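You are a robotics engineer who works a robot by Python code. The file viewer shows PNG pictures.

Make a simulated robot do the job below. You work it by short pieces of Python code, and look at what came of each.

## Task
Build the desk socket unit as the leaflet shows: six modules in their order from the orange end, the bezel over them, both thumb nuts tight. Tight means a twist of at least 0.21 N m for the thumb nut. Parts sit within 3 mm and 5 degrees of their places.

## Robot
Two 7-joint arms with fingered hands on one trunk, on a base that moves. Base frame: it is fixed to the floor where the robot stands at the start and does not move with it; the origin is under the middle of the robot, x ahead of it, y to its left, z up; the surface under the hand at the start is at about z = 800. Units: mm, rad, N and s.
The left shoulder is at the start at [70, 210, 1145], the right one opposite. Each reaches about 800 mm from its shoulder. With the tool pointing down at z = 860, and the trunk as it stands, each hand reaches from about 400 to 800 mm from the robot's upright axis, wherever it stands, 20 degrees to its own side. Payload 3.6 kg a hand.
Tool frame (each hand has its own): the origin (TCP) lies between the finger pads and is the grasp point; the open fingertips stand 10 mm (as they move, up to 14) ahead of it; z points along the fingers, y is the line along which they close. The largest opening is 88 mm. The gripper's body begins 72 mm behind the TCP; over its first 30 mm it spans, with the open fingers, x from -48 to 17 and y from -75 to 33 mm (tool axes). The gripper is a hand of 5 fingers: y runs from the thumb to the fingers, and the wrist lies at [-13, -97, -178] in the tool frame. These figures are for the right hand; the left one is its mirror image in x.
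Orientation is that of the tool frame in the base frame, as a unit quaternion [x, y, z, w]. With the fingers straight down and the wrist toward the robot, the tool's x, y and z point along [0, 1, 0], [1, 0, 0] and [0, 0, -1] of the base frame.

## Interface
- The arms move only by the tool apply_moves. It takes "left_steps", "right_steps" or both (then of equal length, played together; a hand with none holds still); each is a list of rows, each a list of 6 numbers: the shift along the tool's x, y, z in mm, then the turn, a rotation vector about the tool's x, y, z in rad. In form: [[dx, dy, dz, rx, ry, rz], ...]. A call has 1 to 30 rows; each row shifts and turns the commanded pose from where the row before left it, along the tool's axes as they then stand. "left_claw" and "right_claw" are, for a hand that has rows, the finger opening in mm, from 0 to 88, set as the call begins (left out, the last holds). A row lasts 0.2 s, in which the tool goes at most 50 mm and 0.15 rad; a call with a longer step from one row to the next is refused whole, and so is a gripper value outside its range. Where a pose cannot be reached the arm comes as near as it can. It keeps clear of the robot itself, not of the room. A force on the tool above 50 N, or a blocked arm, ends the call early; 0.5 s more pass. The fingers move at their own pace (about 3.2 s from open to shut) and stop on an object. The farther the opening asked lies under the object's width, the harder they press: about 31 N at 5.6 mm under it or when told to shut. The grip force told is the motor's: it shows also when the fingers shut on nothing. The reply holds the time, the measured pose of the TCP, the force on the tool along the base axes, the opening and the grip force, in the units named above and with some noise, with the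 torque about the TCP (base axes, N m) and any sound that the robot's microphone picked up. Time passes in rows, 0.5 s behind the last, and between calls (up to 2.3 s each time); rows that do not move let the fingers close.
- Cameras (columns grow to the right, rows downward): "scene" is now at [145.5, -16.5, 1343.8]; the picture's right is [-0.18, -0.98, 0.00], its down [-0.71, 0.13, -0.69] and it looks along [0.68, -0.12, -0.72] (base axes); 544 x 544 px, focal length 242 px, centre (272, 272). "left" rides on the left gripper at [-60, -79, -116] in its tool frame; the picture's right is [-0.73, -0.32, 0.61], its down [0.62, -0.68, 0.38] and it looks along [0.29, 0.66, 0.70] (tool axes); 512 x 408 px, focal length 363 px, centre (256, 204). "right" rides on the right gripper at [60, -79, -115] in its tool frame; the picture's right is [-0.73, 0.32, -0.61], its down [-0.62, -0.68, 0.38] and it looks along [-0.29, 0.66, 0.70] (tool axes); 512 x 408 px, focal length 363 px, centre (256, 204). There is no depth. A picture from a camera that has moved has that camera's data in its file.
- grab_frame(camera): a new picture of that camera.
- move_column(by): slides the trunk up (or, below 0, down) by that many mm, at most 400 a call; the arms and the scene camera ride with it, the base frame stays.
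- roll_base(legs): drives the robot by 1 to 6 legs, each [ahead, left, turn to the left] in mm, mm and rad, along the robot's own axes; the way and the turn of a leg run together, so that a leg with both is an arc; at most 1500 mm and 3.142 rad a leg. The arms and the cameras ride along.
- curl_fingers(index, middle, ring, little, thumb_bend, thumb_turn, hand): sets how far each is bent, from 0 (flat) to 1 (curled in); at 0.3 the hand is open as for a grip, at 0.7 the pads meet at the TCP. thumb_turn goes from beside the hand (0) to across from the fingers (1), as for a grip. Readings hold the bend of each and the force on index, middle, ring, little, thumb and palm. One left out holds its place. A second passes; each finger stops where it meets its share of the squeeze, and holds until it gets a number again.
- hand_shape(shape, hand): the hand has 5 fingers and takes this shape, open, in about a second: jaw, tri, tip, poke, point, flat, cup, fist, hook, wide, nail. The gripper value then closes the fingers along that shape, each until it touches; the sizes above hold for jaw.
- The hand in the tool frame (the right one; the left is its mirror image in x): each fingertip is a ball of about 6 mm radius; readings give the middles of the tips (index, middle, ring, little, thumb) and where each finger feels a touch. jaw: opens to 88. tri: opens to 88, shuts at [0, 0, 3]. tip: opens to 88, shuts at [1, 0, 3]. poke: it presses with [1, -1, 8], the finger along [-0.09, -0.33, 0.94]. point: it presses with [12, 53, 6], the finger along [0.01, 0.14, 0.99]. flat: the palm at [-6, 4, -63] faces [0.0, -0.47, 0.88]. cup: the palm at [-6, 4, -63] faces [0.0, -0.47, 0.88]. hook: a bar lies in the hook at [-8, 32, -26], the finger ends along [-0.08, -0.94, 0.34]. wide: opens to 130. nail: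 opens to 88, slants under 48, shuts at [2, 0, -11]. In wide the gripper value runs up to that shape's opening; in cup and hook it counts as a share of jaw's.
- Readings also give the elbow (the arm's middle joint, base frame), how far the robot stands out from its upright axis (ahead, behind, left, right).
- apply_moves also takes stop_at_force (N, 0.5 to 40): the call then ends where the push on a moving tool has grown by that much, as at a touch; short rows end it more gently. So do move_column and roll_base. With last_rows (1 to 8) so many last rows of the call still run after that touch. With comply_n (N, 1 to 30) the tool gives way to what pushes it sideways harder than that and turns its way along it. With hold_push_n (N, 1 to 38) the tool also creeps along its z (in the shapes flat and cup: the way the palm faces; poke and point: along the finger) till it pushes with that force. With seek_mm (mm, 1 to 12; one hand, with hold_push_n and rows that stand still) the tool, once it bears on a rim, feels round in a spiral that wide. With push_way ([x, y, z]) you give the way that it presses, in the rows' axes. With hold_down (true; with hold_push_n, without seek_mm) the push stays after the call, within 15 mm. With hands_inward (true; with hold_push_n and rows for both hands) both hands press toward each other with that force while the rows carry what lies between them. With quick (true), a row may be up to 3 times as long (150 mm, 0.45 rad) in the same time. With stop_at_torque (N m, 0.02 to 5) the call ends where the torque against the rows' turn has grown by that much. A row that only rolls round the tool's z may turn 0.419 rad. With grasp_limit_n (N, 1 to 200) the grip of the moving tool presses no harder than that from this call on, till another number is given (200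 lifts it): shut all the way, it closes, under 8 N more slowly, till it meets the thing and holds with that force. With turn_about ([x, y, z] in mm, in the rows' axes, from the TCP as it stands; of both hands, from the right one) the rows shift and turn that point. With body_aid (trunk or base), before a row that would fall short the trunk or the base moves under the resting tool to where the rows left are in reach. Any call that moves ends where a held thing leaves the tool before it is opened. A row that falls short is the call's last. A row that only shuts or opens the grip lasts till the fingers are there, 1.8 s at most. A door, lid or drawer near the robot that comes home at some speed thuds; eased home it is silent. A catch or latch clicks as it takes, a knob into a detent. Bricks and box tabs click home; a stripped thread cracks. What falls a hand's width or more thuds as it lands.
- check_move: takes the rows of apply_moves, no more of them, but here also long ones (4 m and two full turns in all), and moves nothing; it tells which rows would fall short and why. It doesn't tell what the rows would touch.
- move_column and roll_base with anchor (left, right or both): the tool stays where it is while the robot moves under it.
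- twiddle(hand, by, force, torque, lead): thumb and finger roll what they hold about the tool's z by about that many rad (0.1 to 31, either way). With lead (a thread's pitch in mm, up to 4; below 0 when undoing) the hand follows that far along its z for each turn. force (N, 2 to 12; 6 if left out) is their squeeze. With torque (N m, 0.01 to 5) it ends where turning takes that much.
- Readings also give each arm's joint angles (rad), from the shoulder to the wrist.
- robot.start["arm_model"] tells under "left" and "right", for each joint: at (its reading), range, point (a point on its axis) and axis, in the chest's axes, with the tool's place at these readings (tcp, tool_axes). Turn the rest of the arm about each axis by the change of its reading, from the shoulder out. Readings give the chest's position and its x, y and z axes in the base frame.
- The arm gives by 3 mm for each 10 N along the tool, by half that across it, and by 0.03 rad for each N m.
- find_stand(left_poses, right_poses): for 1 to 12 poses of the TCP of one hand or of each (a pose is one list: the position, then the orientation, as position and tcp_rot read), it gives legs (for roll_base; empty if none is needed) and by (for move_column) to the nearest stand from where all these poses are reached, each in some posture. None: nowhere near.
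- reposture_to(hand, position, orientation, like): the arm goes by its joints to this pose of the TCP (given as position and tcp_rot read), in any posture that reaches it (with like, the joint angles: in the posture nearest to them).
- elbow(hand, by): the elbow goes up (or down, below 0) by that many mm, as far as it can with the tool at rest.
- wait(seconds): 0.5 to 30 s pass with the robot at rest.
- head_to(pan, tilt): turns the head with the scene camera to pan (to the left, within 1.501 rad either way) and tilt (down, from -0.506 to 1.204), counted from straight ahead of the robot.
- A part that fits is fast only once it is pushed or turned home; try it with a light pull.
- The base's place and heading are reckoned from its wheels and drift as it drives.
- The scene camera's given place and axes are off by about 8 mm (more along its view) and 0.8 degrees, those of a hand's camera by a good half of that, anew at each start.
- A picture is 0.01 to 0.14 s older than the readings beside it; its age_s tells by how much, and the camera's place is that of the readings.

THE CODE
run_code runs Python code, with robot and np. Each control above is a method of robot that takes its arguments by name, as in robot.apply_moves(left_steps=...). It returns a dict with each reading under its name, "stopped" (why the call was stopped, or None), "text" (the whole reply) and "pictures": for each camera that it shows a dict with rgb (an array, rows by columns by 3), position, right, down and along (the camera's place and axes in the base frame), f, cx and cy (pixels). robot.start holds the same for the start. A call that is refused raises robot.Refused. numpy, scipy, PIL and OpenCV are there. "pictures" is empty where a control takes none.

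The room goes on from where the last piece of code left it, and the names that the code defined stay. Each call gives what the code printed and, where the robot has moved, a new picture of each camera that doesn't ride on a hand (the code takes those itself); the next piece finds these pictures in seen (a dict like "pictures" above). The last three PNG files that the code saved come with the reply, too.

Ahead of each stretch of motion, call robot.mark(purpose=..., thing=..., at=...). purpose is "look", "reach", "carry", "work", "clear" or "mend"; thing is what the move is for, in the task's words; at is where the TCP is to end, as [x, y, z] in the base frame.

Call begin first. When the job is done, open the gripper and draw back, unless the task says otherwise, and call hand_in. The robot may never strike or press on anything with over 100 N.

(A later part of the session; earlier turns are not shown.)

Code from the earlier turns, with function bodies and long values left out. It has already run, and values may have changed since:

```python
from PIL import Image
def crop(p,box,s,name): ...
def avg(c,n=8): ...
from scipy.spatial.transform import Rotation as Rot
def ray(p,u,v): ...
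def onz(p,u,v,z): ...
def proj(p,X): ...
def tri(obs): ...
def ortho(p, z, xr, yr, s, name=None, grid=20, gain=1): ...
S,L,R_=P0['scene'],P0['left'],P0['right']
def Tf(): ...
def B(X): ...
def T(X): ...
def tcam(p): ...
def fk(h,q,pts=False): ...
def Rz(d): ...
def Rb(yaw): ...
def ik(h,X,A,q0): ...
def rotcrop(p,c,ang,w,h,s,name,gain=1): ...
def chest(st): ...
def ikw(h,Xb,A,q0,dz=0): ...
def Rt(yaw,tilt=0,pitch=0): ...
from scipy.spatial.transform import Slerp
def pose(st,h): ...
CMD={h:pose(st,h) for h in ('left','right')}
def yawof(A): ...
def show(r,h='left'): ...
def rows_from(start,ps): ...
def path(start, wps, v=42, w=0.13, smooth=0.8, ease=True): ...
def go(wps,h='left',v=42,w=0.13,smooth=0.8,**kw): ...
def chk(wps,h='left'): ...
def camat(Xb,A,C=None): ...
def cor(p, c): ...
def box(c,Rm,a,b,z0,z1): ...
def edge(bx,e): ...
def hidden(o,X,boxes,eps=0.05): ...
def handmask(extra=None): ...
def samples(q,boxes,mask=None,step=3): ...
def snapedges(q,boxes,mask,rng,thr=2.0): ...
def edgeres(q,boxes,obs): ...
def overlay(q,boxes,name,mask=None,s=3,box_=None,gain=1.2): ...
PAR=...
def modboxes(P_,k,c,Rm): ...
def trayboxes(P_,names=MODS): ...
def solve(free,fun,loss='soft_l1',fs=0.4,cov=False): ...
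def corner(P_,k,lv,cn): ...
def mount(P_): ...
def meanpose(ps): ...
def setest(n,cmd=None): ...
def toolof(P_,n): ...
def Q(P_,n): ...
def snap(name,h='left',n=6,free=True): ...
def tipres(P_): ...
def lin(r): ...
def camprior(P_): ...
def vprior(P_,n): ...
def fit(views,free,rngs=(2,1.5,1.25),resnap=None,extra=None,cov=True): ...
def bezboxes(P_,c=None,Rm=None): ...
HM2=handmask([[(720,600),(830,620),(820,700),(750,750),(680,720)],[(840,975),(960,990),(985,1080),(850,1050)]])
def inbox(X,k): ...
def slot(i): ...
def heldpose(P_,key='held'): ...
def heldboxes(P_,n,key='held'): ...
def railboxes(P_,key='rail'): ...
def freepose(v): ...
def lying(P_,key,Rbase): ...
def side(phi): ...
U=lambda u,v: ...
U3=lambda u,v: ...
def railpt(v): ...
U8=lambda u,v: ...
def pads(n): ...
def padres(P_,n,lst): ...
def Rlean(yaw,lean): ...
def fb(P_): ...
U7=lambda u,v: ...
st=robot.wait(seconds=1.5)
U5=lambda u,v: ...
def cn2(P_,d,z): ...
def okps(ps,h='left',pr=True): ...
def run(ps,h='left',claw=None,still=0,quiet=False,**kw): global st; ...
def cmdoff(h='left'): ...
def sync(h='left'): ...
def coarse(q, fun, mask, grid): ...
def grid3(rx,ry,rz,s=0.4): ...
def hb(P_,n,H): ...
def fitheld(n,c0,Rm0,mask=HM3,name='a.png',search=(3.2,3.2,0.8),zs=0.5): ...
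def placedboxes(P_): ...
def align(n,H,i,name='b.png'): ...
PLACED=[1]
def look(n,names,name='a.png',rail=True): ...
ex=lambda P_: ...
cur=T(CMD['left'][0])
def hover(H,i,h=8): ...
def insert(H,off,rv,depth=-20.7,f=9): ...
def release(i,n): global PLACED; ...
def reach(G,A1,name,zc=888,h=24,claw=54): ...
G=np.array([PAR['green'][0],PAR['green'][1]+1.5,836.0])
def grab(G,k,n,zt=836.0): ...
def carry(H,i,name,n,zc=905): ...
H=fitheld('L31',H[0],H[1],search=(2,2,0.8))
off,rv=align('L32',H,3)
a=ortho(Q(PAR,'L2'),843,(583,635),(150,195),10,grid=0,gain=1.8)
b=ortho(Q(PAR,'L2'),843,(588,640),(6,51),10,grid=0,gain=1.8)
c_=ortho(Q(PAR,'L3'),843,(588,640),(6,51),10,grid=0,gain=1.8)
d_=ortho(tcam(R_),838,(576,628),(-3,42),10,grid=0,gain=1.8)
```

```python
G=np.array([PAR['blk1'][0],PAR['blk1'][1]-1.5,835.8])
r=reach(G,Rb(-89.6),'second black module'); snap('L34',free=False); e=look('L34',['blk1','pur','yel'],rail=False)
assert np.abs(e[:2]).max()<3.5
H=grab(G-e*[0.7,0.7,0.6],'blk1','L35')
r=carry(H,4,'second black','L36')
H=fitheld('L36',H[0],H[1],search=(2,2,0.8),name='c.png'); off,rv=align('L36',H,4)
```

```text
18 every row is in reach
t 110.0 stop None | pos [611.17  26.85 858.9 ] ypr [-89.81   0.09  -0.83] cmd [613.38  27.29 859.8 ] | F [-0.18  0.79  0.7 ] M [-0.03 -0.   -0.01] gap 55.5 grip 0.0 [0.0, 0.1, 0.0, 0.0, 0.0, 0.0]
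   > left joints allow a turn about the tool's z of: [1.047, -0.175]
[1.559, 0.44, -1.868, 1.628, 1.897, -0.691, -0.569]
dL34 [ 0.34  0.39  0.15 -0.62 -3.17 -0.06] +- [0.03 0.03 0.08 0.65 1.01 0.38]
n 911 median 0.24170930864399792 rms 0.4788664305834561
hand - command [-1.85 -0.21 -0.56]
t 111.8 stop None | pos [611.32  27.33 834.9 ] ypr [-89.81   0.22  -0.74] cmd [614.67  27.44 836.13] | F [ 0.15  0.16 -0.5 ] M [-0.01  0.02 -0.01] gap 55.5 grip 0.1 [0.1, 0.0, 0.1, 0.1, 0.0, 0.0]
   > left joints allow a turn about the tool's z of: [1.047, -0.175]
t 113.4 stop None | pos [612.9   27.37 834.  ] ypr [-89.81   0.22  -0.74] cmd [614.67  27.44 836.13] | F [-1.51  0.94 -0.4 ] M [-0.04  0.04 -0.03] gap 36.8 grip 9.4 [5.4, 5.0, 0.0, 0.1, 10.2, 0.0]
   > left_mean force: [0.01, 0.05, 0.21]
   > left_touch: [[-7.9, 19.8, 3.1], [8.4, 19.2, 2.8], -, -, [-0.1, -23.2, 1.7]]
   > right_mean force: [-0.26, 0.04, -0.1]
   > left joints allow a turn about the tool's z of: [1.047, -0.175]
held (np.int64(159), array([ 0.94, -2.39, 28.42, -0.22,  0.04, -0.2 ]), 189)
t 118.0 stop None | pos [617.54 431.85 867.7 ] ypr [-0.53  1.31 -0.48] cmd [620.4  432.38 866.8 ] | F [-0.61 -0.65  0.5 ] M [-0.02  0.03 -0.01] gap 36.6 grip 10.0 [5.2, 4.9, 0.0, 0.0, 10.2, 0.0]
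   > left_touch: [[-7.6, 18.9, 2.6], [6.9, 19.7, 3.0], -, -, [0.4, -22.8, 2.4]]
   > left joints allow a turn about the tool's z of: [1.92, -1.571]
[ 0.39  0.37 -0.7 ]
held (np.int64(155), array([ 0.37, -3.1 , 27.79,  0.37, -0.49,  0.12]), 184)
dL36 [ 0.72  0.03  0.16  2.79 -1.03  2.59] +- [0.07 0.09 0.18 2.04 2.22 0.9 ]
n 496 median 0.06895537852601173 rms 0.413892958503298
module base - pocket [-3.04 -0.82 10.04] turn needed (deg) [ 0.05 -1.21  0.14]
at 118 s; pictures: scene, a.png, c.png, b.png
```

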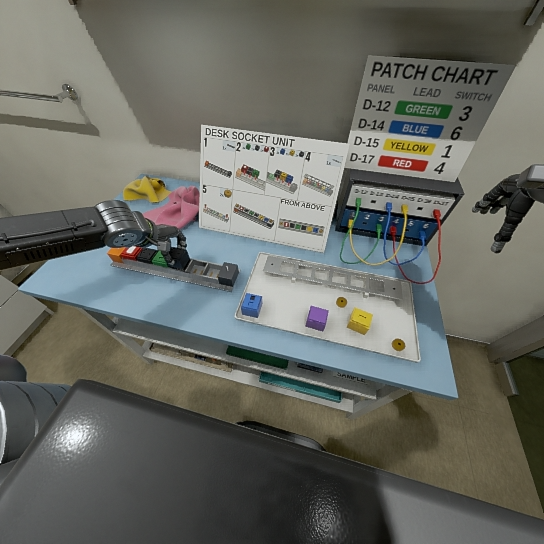

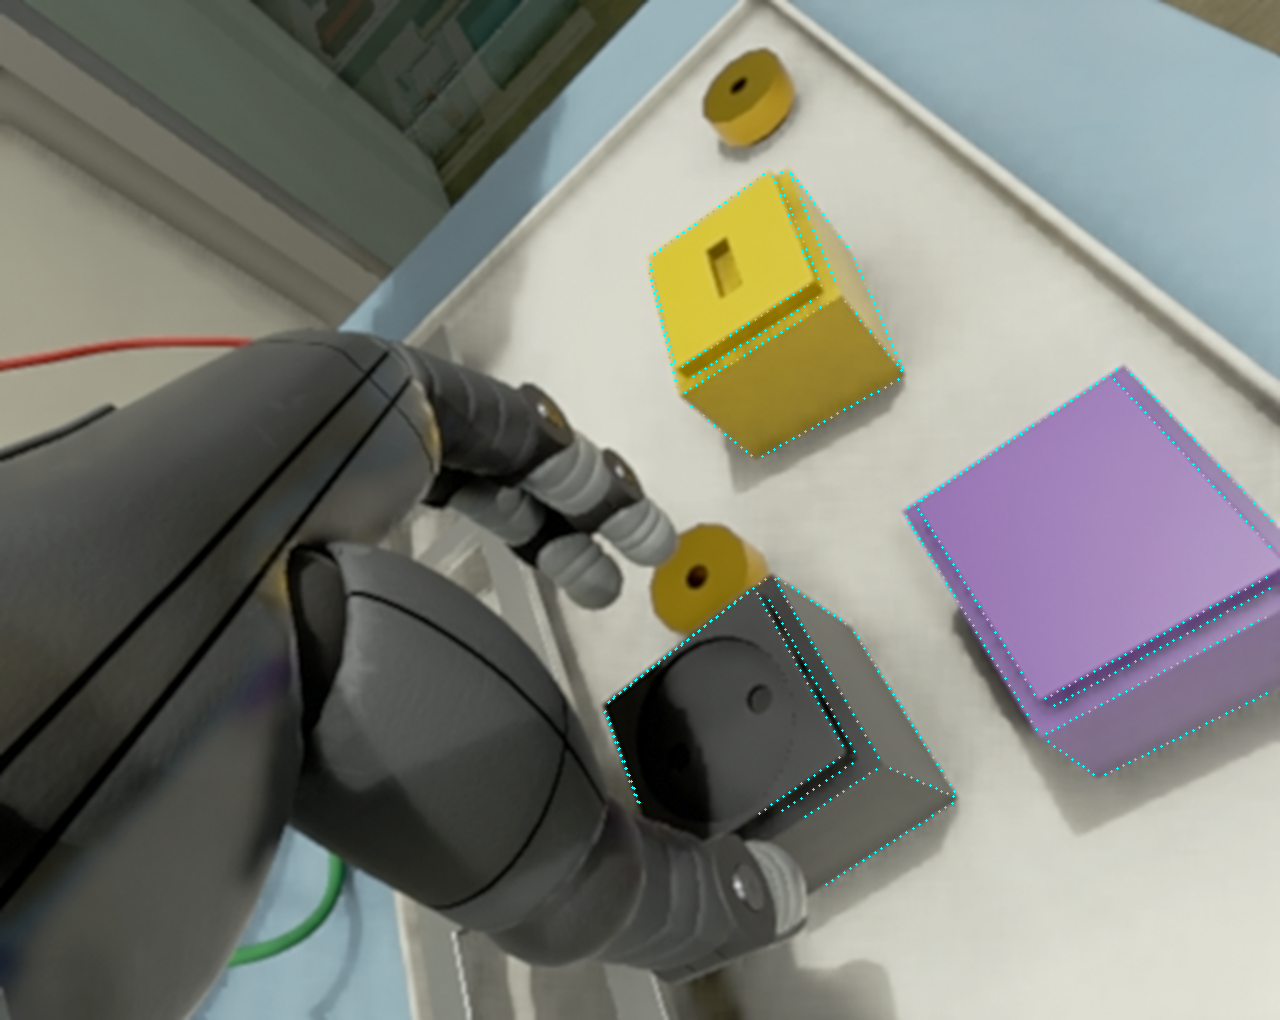

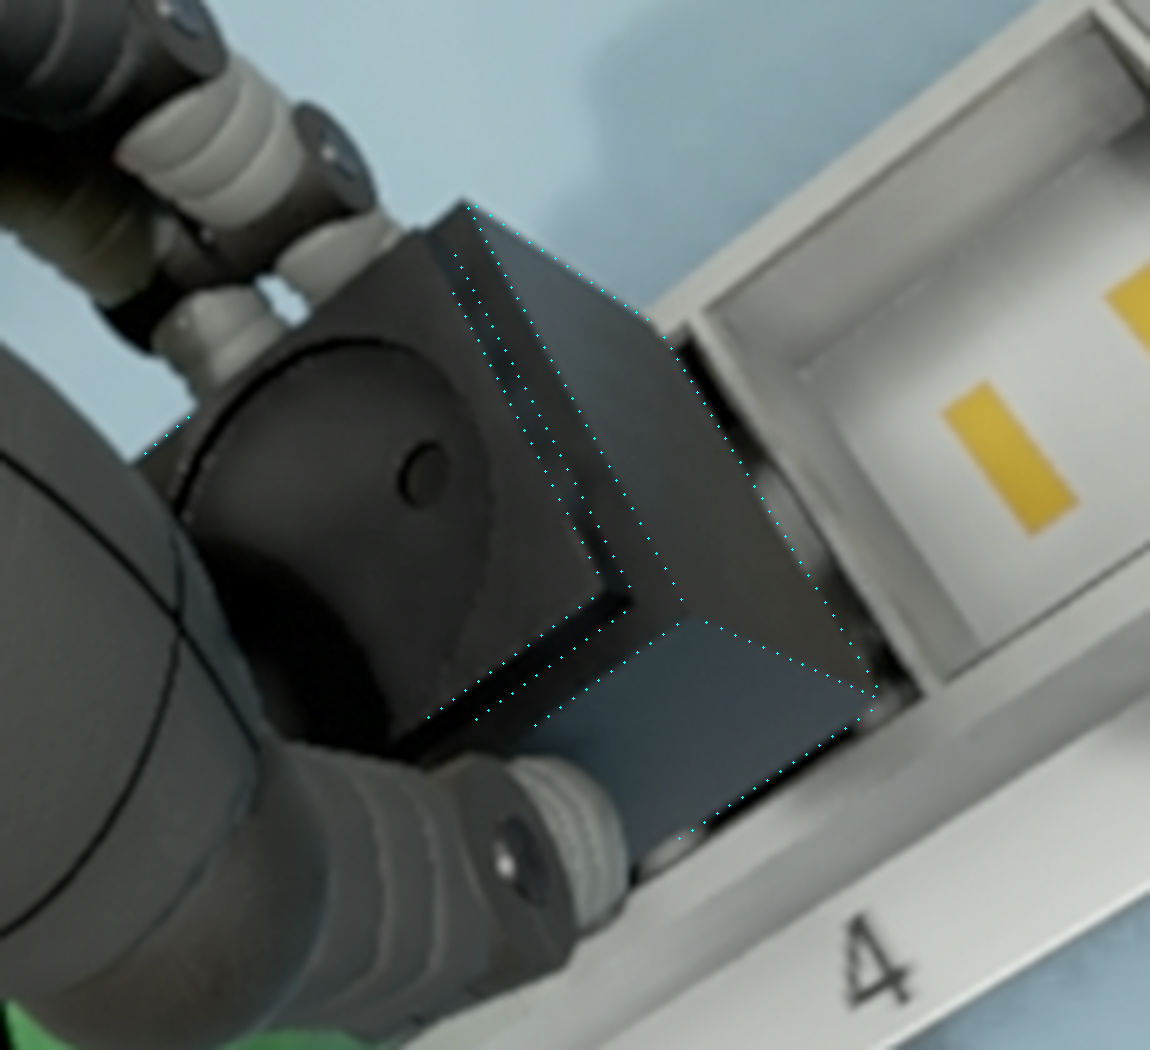

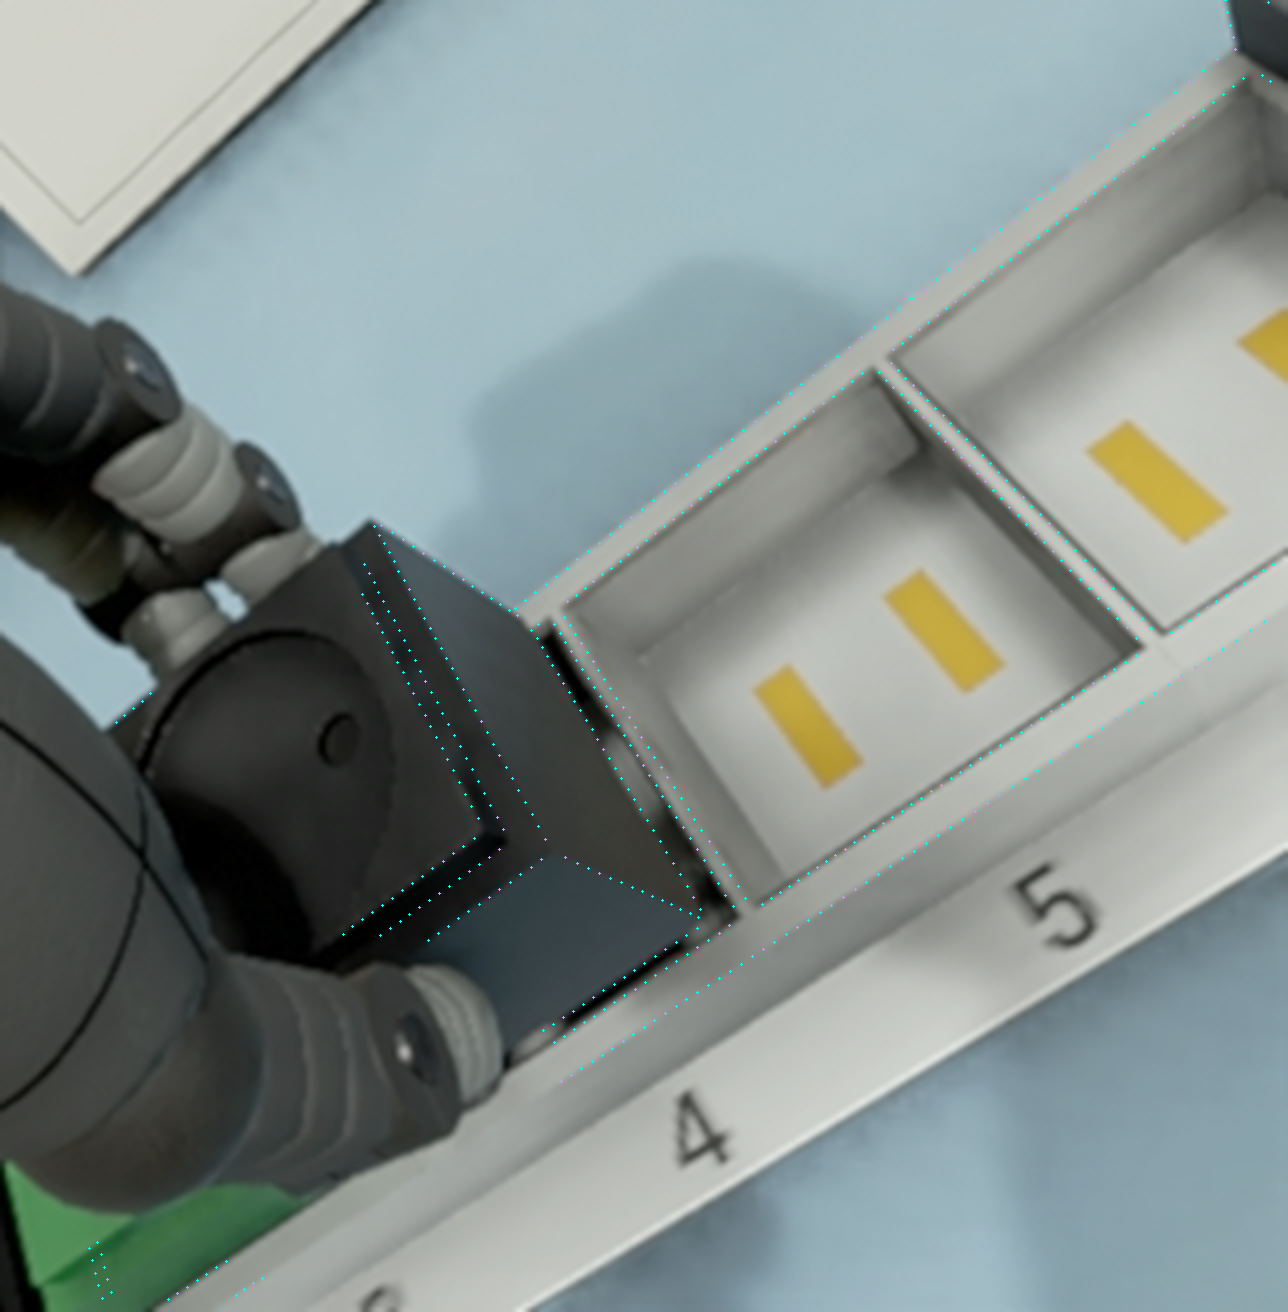

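```python
def insert2(H,off,rv,i,depth=-19.3,f=9,k=0.35):
    X,A=CMD['left']; A2=Rot.from_rotvec(B(rv)).as_matrix()@A
    p=T(X+A@H[0]-A2@H[0])-off; pa=slot(i)-T(A2@H[0]); p=k*p+(1-k)*pa
    return go([(p+[0,0,5],A2),(p+[0,0,depth],A2)],v=4.5,w=0.02,smooth=0.4,stop_at_force=f)
r=insert2(H,off,rv,4,-18.8)
snap('L37',free=False); off,rv=align('L37',H,4)
assert off[2]<-16
release(4,'L38')
G=np.array([*PAR['yel'][:2],836.5])+Rz(PAR['yel'][2])@[1.5,0,0]
r=reach(G,Rb(PAR['yel'][2]),'yellow module'); snap('L39',free=False); e=look('L39',['yel'],rail=False)
```

```text
t 120.0 stop None | pos [621.17 430.94 839.7 ] ypr [-0.62 -0.25 -0.45] cmd [621.47 433.66 838.69] | F [-1.16 -0.32  4.4 ] M [ 0.01 -0.07 -0.02] gap 36.1 grip 10.1 [4.2, 8.2, 0.1, 0.1, 11.0, 0.1]
   > left_touch: [[-5.9, 18.1, 2.8], [9.2, 19.9, 6.5], -, -, [0.2, -23.7, 1.6]]
   > left joints allow a turn about the tool's z of: [0.175, -1.92]
dL37 [-0.29  1.62  0.31  1.95 -0.51  2.61] +- [0.06 0.03 0.13 1.4  1.67 0.73]
n 532 median 0.20007903523339632 rms 0.42373451618472285
module base - pocket [  0.25  -0.13 -17.79] turn needed (deg) [0.1  0.3  0.21]
t 122.0 stop None | pos [622.25 434.1  838.9 ] ypr [-0.62 -0.18 -0.54] cmd [621.47 433.66 838.69] | F [ 0.15 -0.69 -0.5 ] M [0.02 0.01 0.  ] gap 52.1 grip 0.0 [0.0, 0.1, 0.0, 0.0, 0.0, 0.1]
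   > left_mean force: [-0.67, 0.13, 0.74]
   > right_mean force: [-0.03, -0.03, 0.17]
   > left joints allow a turn about the tool's z of: [0.175, -1.92]
dL38 [-0.6  -0.33  0.36  1.57 -0.03  3.48] +- [0.06 0.03 0.13 1.47 1.7  0.75]
n 536 median 0.1778947796012885 rms 0.42469247444253494
module base - pocket [ -0.6   -0.3  -20.34] turn needed (deg) [-0.09  0.   -0.2 ]
18 every row is in reach
t 126.5 stop None | pos [560.26 -63.08 861.5 ] ypr [-13.13   0.82  -0.08] cmd [565.45 -63.33 860.5 ] | F [-0.76  0.04 -0.3 ] M [-0.02 -0.02  0.04] gap 53.6 grip 0.0 [0.1, 0.0, 0.1, 0.0, 0.1, 0.1]
   > left joints allow a turn about the tool's z of: [1.047, -0.873]
[1.672, -0.021, -1.998, 1.829, 0.887, -1.241, 1.873]
dL39 [ 1.15  0.59 -1.49  2.82  2.79 -1.62] +- [0.14 0.07 0.26 1.73 1.74 1.8 ]
n 351 median 0.14096678208220395 rms 0.4130933514929954
hand - command [-3.16  1.12 -0.45]
at 126 s; pictures: scene, b.png, a.png
```

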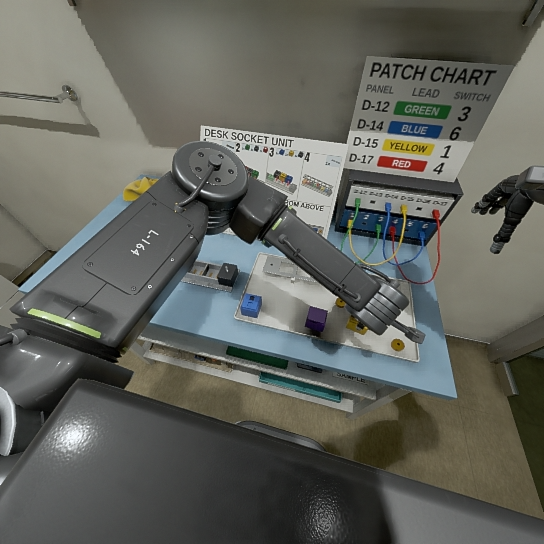

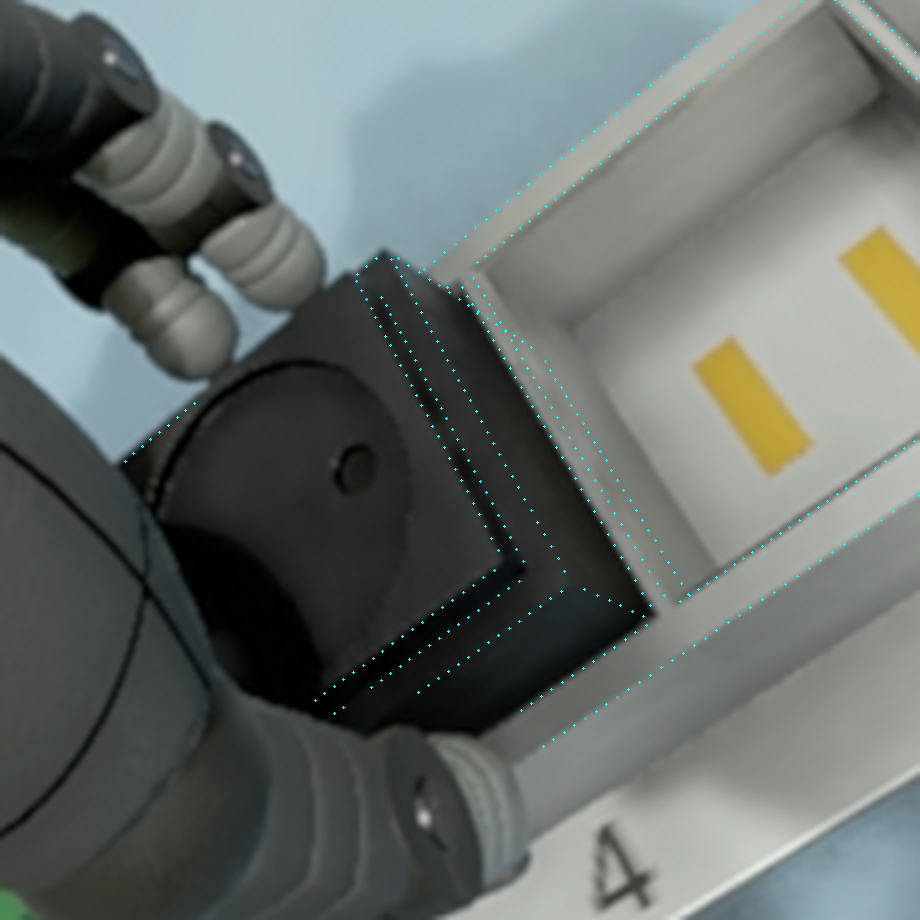

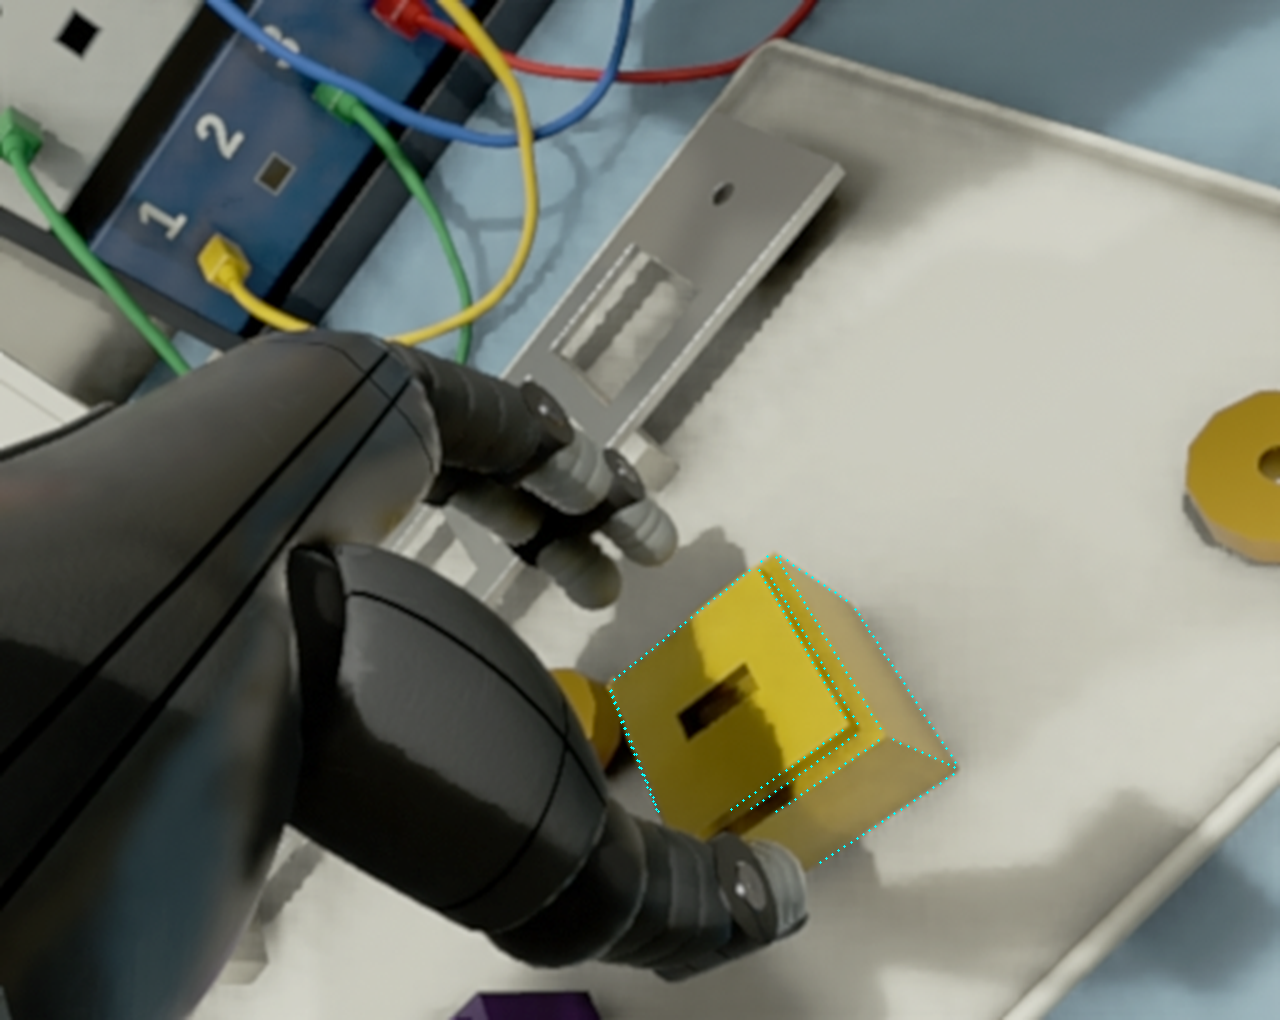

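```python
H=grab(G-e*[0.7,0.7,0.3],'yel','L40')
r=carry(H,5,'yellow','L41')
H=fitheld('L41',H[0],H[1],search=(2,2,0.8),name='c.png'); off,rv=align('L41',H,5)
```

```text
t 127.6 stop None | pos [563.15 -62.24 838.  ] ypr [-13.13   0.98  -0.12] cmd [567.66 -64.11 836.64] | F [ 0.51 -0.24  0.4 ] M [-0.01 -0.03 -0.01] gap 53.6 grip 0.0 [0.0, 0.1, 0.0, 0.0, 0.1, 0.1]
   > left joints allow a turn about the tool's z of: [1.222, -0.873]
t 128.2 stop None | pos [563.48 -62.55 833.7 ] ypr [-13.13   0.98  -0.12] cmd [567.66 -64.11 834.64] | F [-0.61 -0.97 -0.1 ] M [-0.01 -0.01  0.03] gap 53.6 grip 0.0 [0.1, 0.1, 0.0, 0.0, 0.1, 0.0]
   > left joints allow a turn about the tool's z of: [1.222, -0.873]
t 129.9 stop None | pos [563.48 -62.55 833.6 ] ypr [-13.13   0.98  -0.12] cmd [567.66 -64.11 834.64] | F [-0.83  0.23  0.7 ] M [-0.01 -0.01 -0.02] gap 37.5 grip 10.1 [5.0, 4.6, 0.0, 0.0, 9.7, 0.0]
   > left_mean force: [-0.03, -0.01, 0.07]
   > left_touch: [[-7.0, 19.1, 3.5], [6.9, 19.7, 3.3], -, -, [0.3, -22.0, 1.6]]
   > right_mean force: [0.07, 0.06, 0.26]
   > left joints allow a turn about the tool's z of: [1.222, -0.873]
held (np.int64(187), array([-0.69, -1.66, 27.3 , -0.02, -0.31, -0.13]), 200)
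t 133.7 stop None | pos [621.16 386.24 866.  ] ypr [-0.61  1.78  0.25] cmd [619.95 384.42 865.66] | F [-0.14 -0.79 -0.6 ] M [-0.01  0.02  0.02] gap 36.7 grip 9.3 [4.8, 5.0, 0.1, 0.1, 9.8, 0.1]
   > left_touch: [[-7.4, 19.9, 2.5], [7.5, 20.1, 3.8], -, -, [0.1, -21.4, 2.1]]
   > left joints allow a turn about the tool's z of: [2.094, -1.571]
[-0.78  0.2   0.46]
held (np.int64(163), array([ 0.12, -1.79, 27.25,  0.5 ,  1.62,  1.13]), 194)
dL41 [-0.3   0.78 -0.55 -3.35 -9.74 -1.36] +- [0.07 0.05 0.14 1.37 2.21 0.78]
n 455 median 0.2233033253690827 rms 0.4216314098887822
module base - pocket [0.59 2.77 7.63] turn needed (deg) [-1.48 -0.73  1.58]
at 134 s; pictures: scene, c.png, b.png
```

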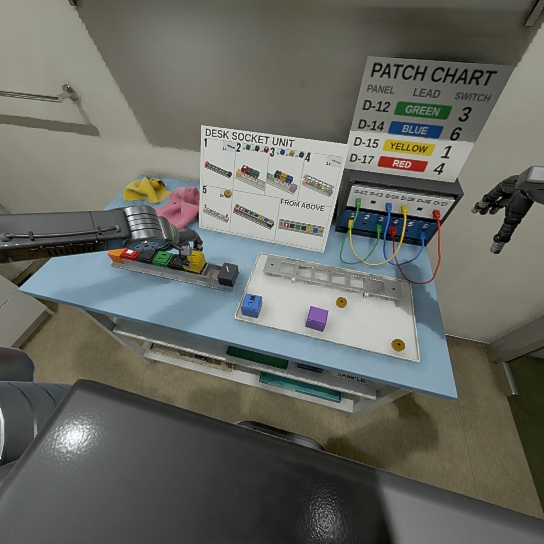

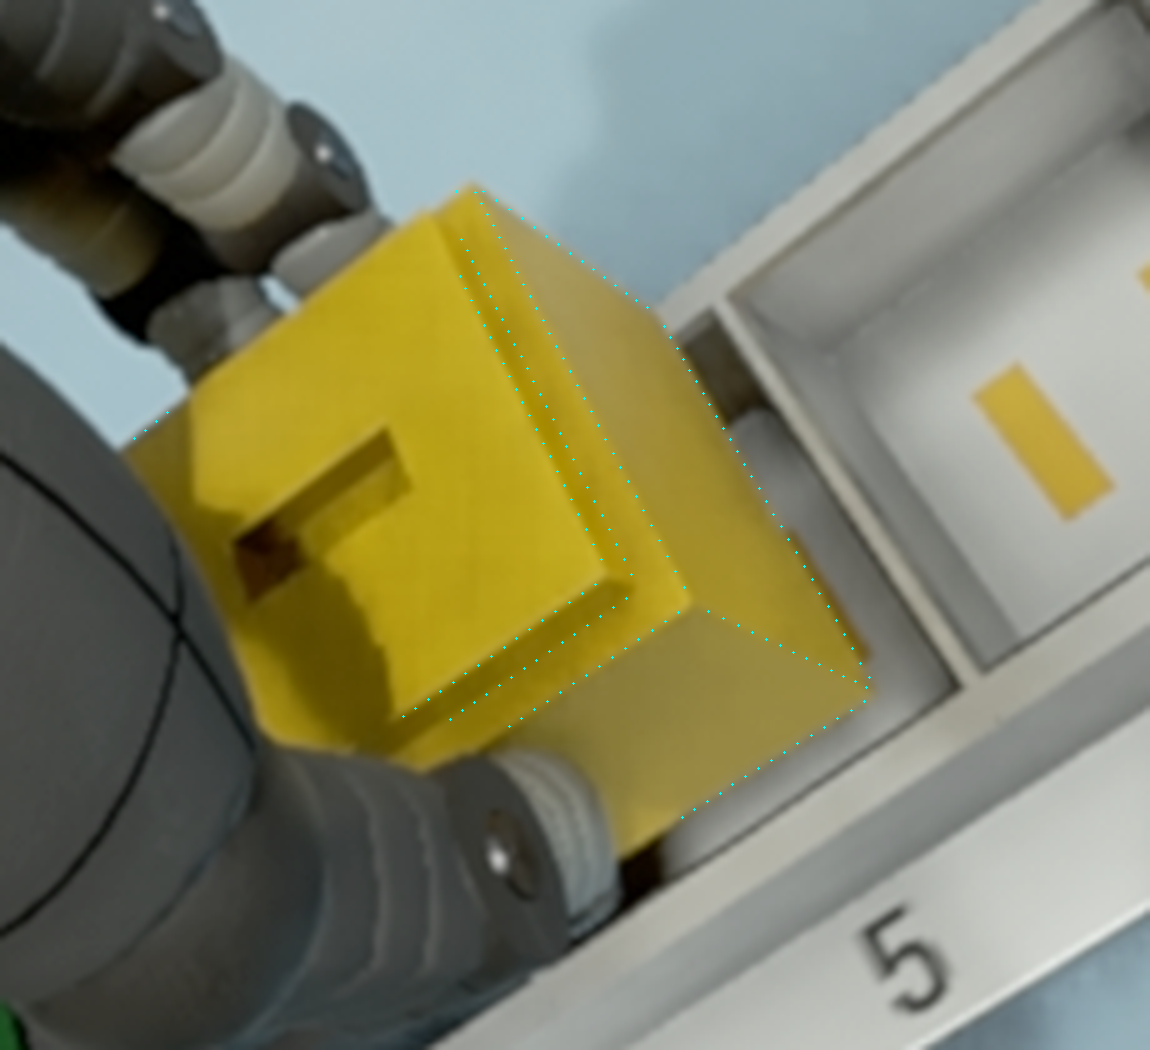

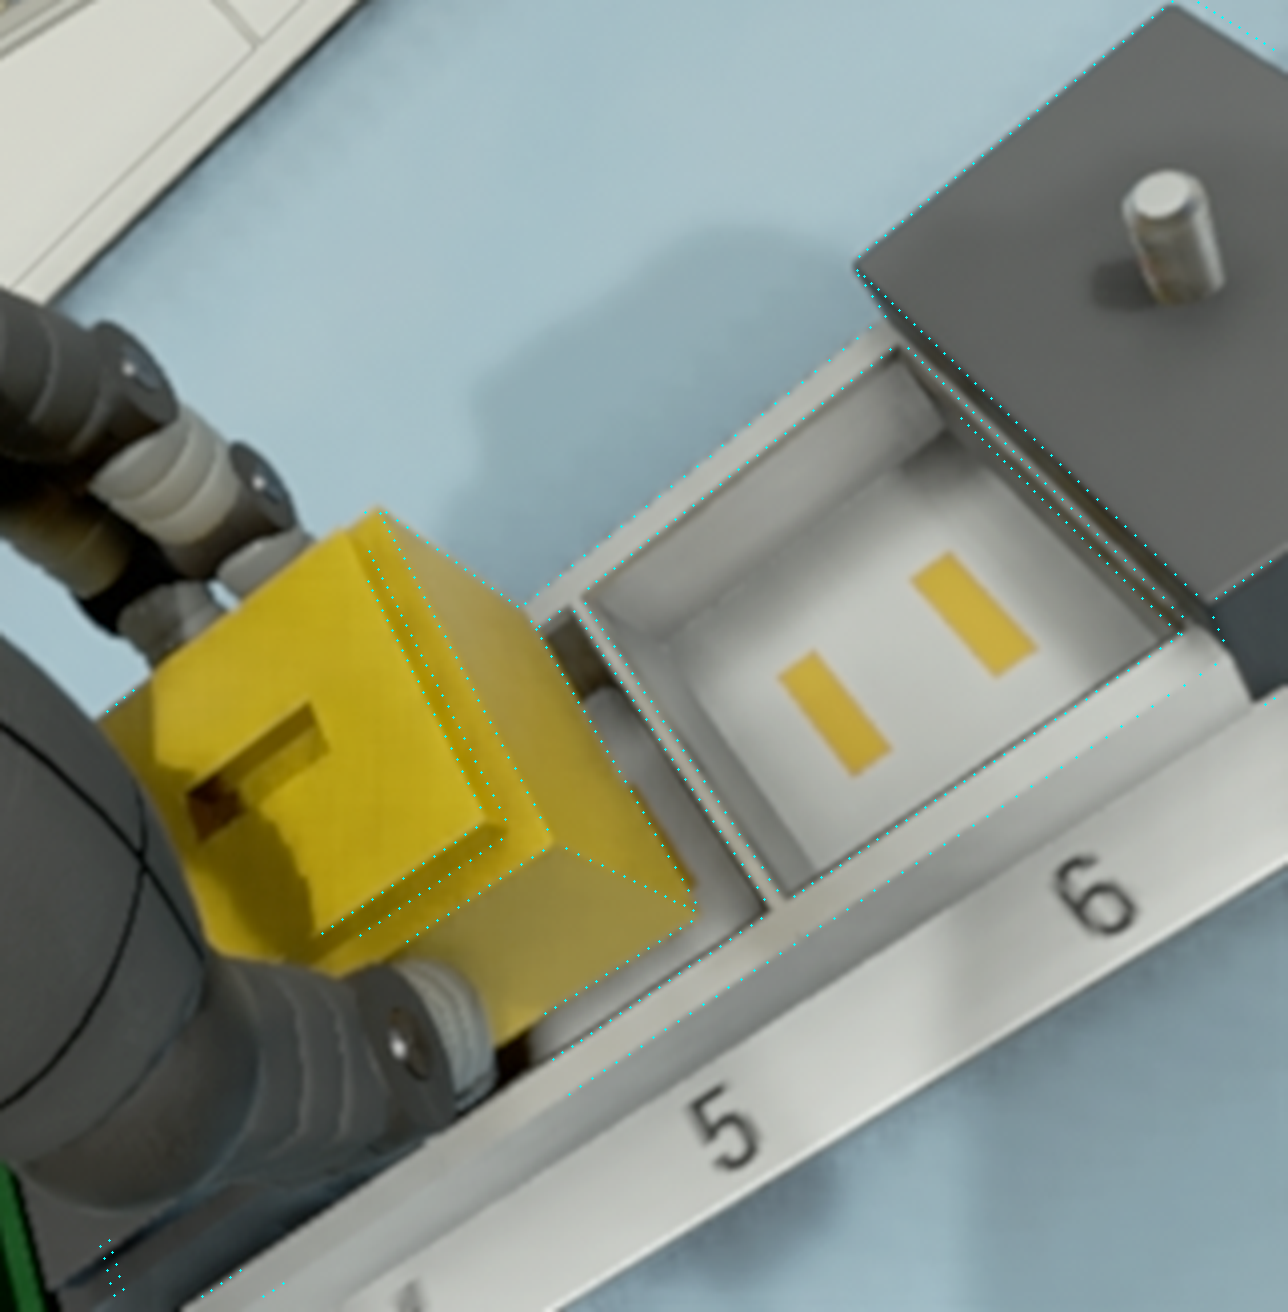

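```python
r=insert2(H,off,rv,5,-17.8,k=0.45)
snap('L42',free=False); off,rv=align('L42',H,5)
assert off[2]<-15.5
release(5,'L43')
G=np.array([PAR['blue'][0],PAR['blue'][1]+1.5,836.3]); cur=T(CMD['left'][0])
for yaw,lean in [(90,0),(85,0),(82,0),(88,-8),(85,-8),(88,-12)]:
    print(yaw,lean,ikw('left',B(G),Rlean(yaw,lean),np.array([2,0,-2.45,1.8,1.9,-1.3,2.9])))
    A1=Rlean(yaw,lean); okps(path(CMD['left'],[(cur+[0,0,45],CMD['left'][1]),(G+[0,0,50],A1),(G+[0,0,24],A1),(G,A1)]))
```

```text
t 135.9 stop stopped in row 8 (left hand): the force on the tool changed by as much as was asked; the commanded pose now lies on the row's line, as far along as the tool got | pos [619.19 383.18 853.  ] ypr [ 0.77  0.96 -1.15] cmd [619.19 383.18 853.  ] | F [-0.6  -3.62  3.  ] M [-0.02 -0.02  0.01] gap 37.4 grip 9.9 [6.0, 4.1, 0.0, 0.1, 10.2, 0.0]
   > left_touch: [[-6.4, 19.9, 2.5], [7.4, 20.6, 3.1], -, -, [-0.7, -22.2, 1.5]]
   > left joints allow a turn about the tool's z of: [0.349, -1.92]
   > stopped in row 8 (left hand): the force on the tool changed by as much as was asked; the commanded pose now lies on the row's line, as far along as the tool got
dL42 [  0.17   0.56  -1.28  -4.34 -10.52   1.19] +- [0.05 0.04 0.13 1.3  1.89 0.72]
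n 453 median 0.290729733422311 rms 0.434442848182582
module base - pocket [-0.08 -0.81 -5.87] turn needed (deg) [ 0.01  0.15 -0.  ]
Traceback (most recent call last):
  File "code59", line 4, in <module>
    assert off[2]<-15.5
           ^^^^^^^^^^^^
AssertionError
at 136 s; pictures: scene, b.png
```

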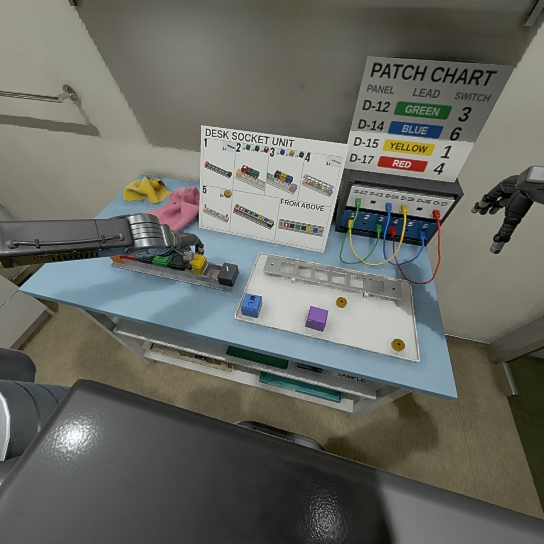

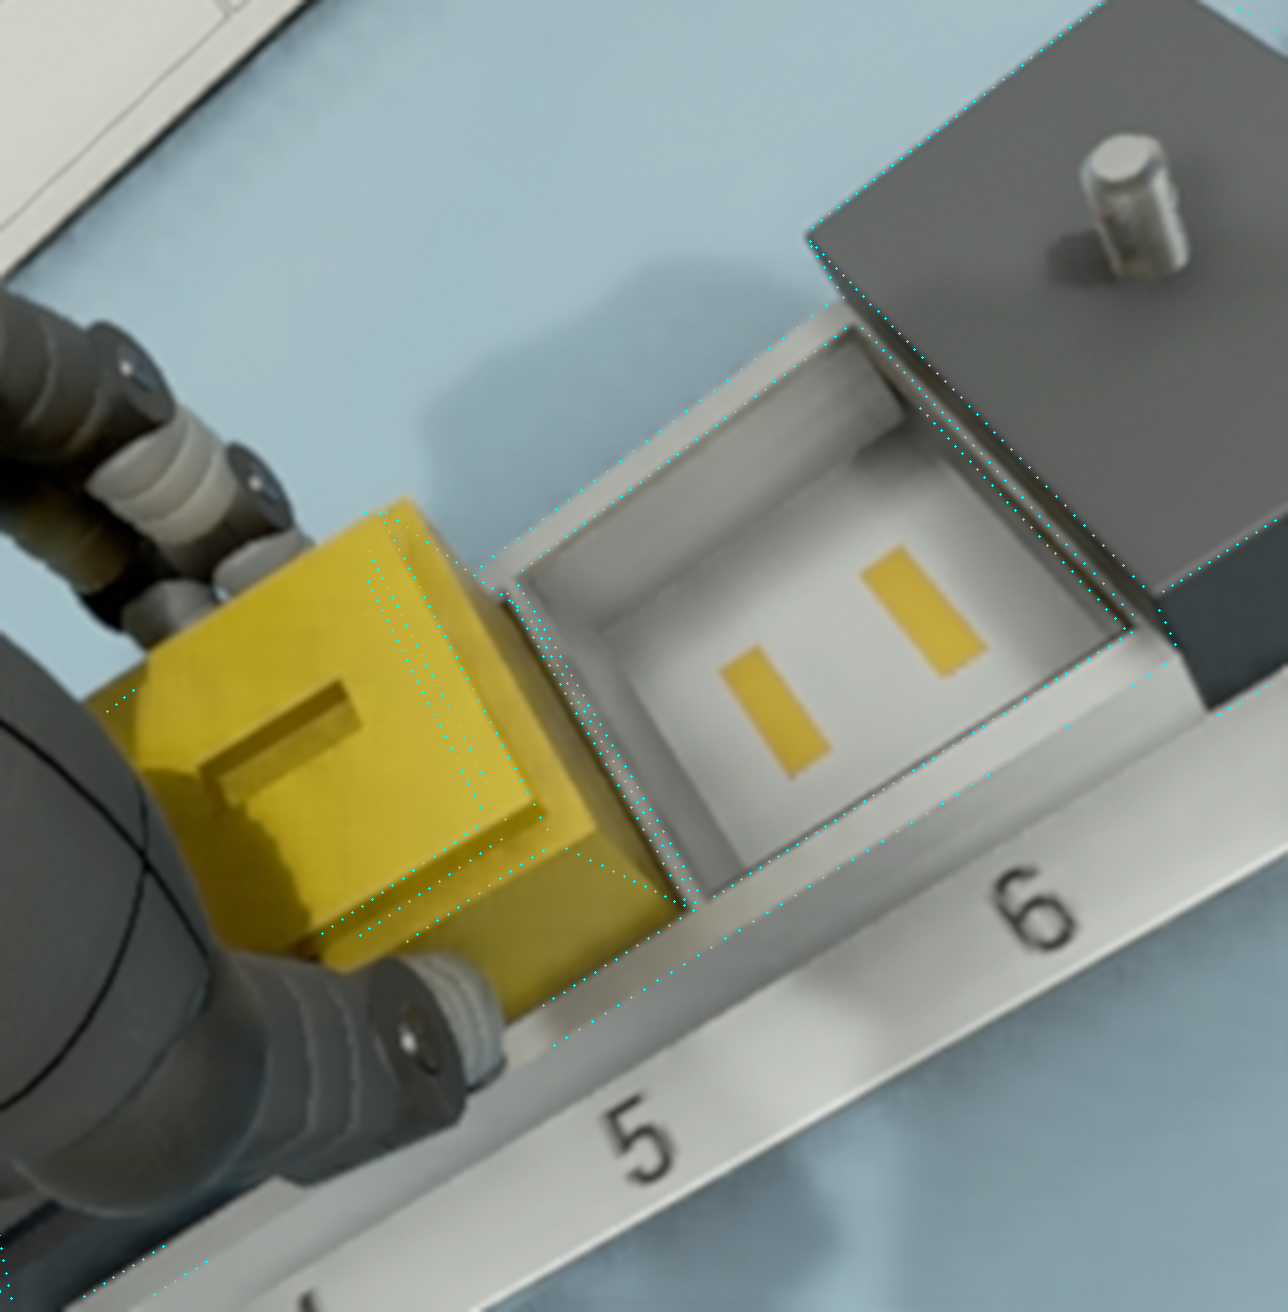

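```python
qt=camat(np.zeros(3),np.eye(3),mount(PAR)); U4=lambda u,v:np.array([190+u/4,80+v/4])
PAR['hh']=np.r_[H[0],0,10,0.]
pr=[((20.85,-22.35,34.3),U4(410,497)),((-20.85,-22.35,34.3),U4(594,828)),((-17.8,-19.4,38.9),U4(533,797)),((17.8,-19.4,38.9),U4(380,507)),((-17.8,-19.4,34.3),U4(548,812))]
solve(['hh'],lambda P_:np.concatenate([proj(qt,P_['hh'][:3]+freepose(P_['hh'])@H[1]@a)-b for a,b in pr]+[lin((P_['hh']-np.r_[H[0],0,10,0.])/np.array([20,2,6,3,30,3]))]),cov=True)
H3=fitheld('L42',PAR['hh'][:3].copy(),freepose(PAR['hh'])@H[1],search=(1.2,1.2,0.8),zs=2)
X,A=toolof(PAR,'L42'); b=X+A@H3[0]; Rm=A@H3[1]; print('base',b-slot(5),np.degrees(Rot.from_matrix(Rm).as_rotvec()))
for s in (1,-1): print(s,b+Rm@[0,s*22.35,0]-slot(5),b+Rm@[0,s*20.55,-1.8]-slot(5))
print('tcp',X-slot(5))
S3=avg('scene',6); crop(S3,(165,235,245,295),14,'c.png')
```

```text
hh [ 3.22 -1.64 24.82  0.14 11.1  -0.16] +- [2.48 1.67 2.87 1.3  4.45 0.69]
n 106 median 0.018803818956909607 rms 0.096781555261366
held (np.int64(148), array([ 2.36, -0.79, 25.96, -1.44, -1.63, -0.04]), 191)
base [ 0.89  1.47 -4.64] [ 9.48 -1.29  0.34]
1 [ 0.71 23.51 -0.96] [ 0.76 22.03 -3.03]
-1 [  1.06 -20.58  -8.32] [  1.08 -18.5   -9.8 ]
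tcp [ 1.85 -0.22 21.37]
at 136 s; pictures: a.png, c.png
```

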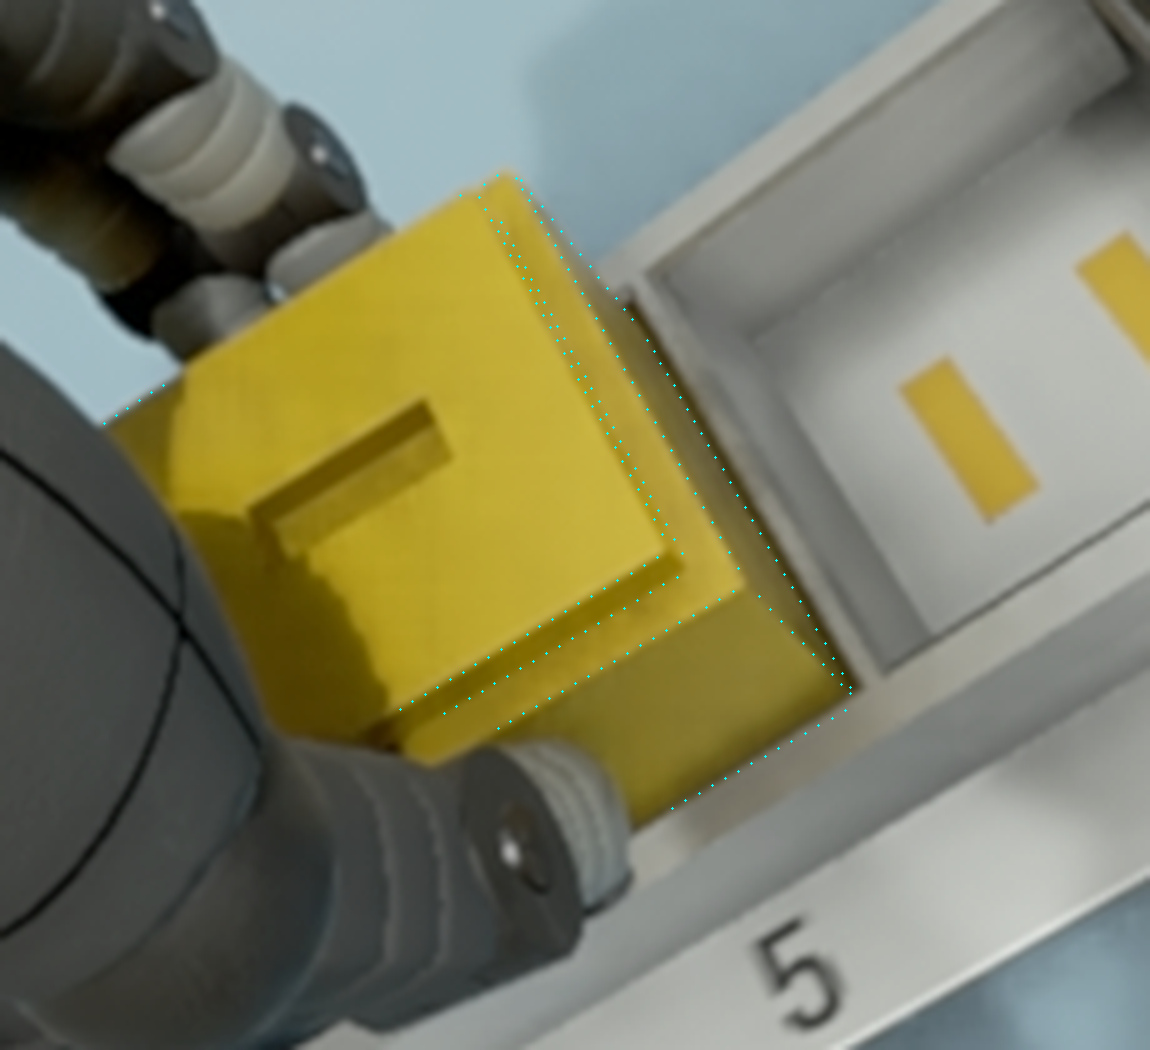

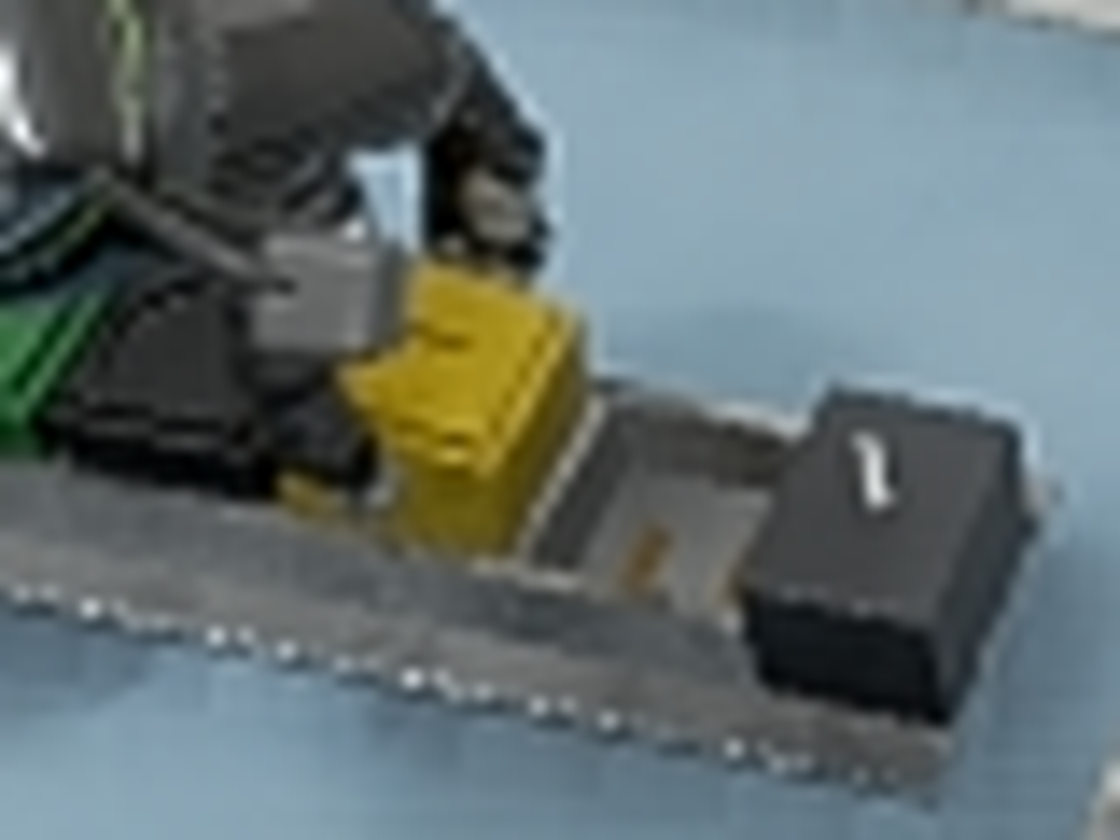

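```python
robot.mark(purpose="mend",thing="yellow module, tipped in the pocket mouth",at=list(B(slot(5)+[2,0,9])))
print(sync()); Xc,Ac=CMD['left']; dR=Rz(PAR['rail'][3])@Rm.T
A2=Tf()@dR@Tf().T@Ac; Xn=slot(5)+[0.3,-0.7,-2.5]-dR@A@H3[0]; print(T(Xc),X,Xn)
r=go([(Xn+0.4*(T(Xc)-X)*[1,1,0],A2)],v=3,w=0.06)
snap('L43',free=False); H4=fitheld('L43',H3[0],H3[1],search=(2,2,0.8)); off,rv=align('L43',H4,5)
```

```text
[-1.08  0.82 -1.18]
[618.1  384.   851.82] [619.69 384.4  851.76] [619.69 386.53 853.79]
t 137.1 stop None | pos [617.71 386.37 855.8 ] ypr [  0.35   2.03 -10.64] cmd [619.05 386.37 853.79] | F [ 0.33 -2.65  2.6 ] M [-0.01 -0.04  0.01] gap 37.4 grip 9.6 [5.6, 4.6, 0.0, 0.0, 10.0, 0.0]
   > left_touch: [[-7.1, 19.4, 2.6], [7.1, 19.7, 3.4], -, -, [-0.8, -21.6, 2.0]]
   > left joints allow a turn about the tool's z of: [0.175, -2.094]
held (np.int64(143), array([ 2.93, -1.61, 25.14,  0.47,  1.81,  0.15]), 182)
dL43 [ 1.2   0.46 -1.06 -2.47 -2.18 -0.14] +- [0.06 0.05 0.15 2.07 1.94 1.  ]
n 459 median 0.34164479732057246 rms 0.49752633150527115
module base - pocket [-0.97  0.67 -0.85] turn needed (deg) [-1.9  -0.66  0.31]
at 137 s; pictures: scene, a.png, b.png
```

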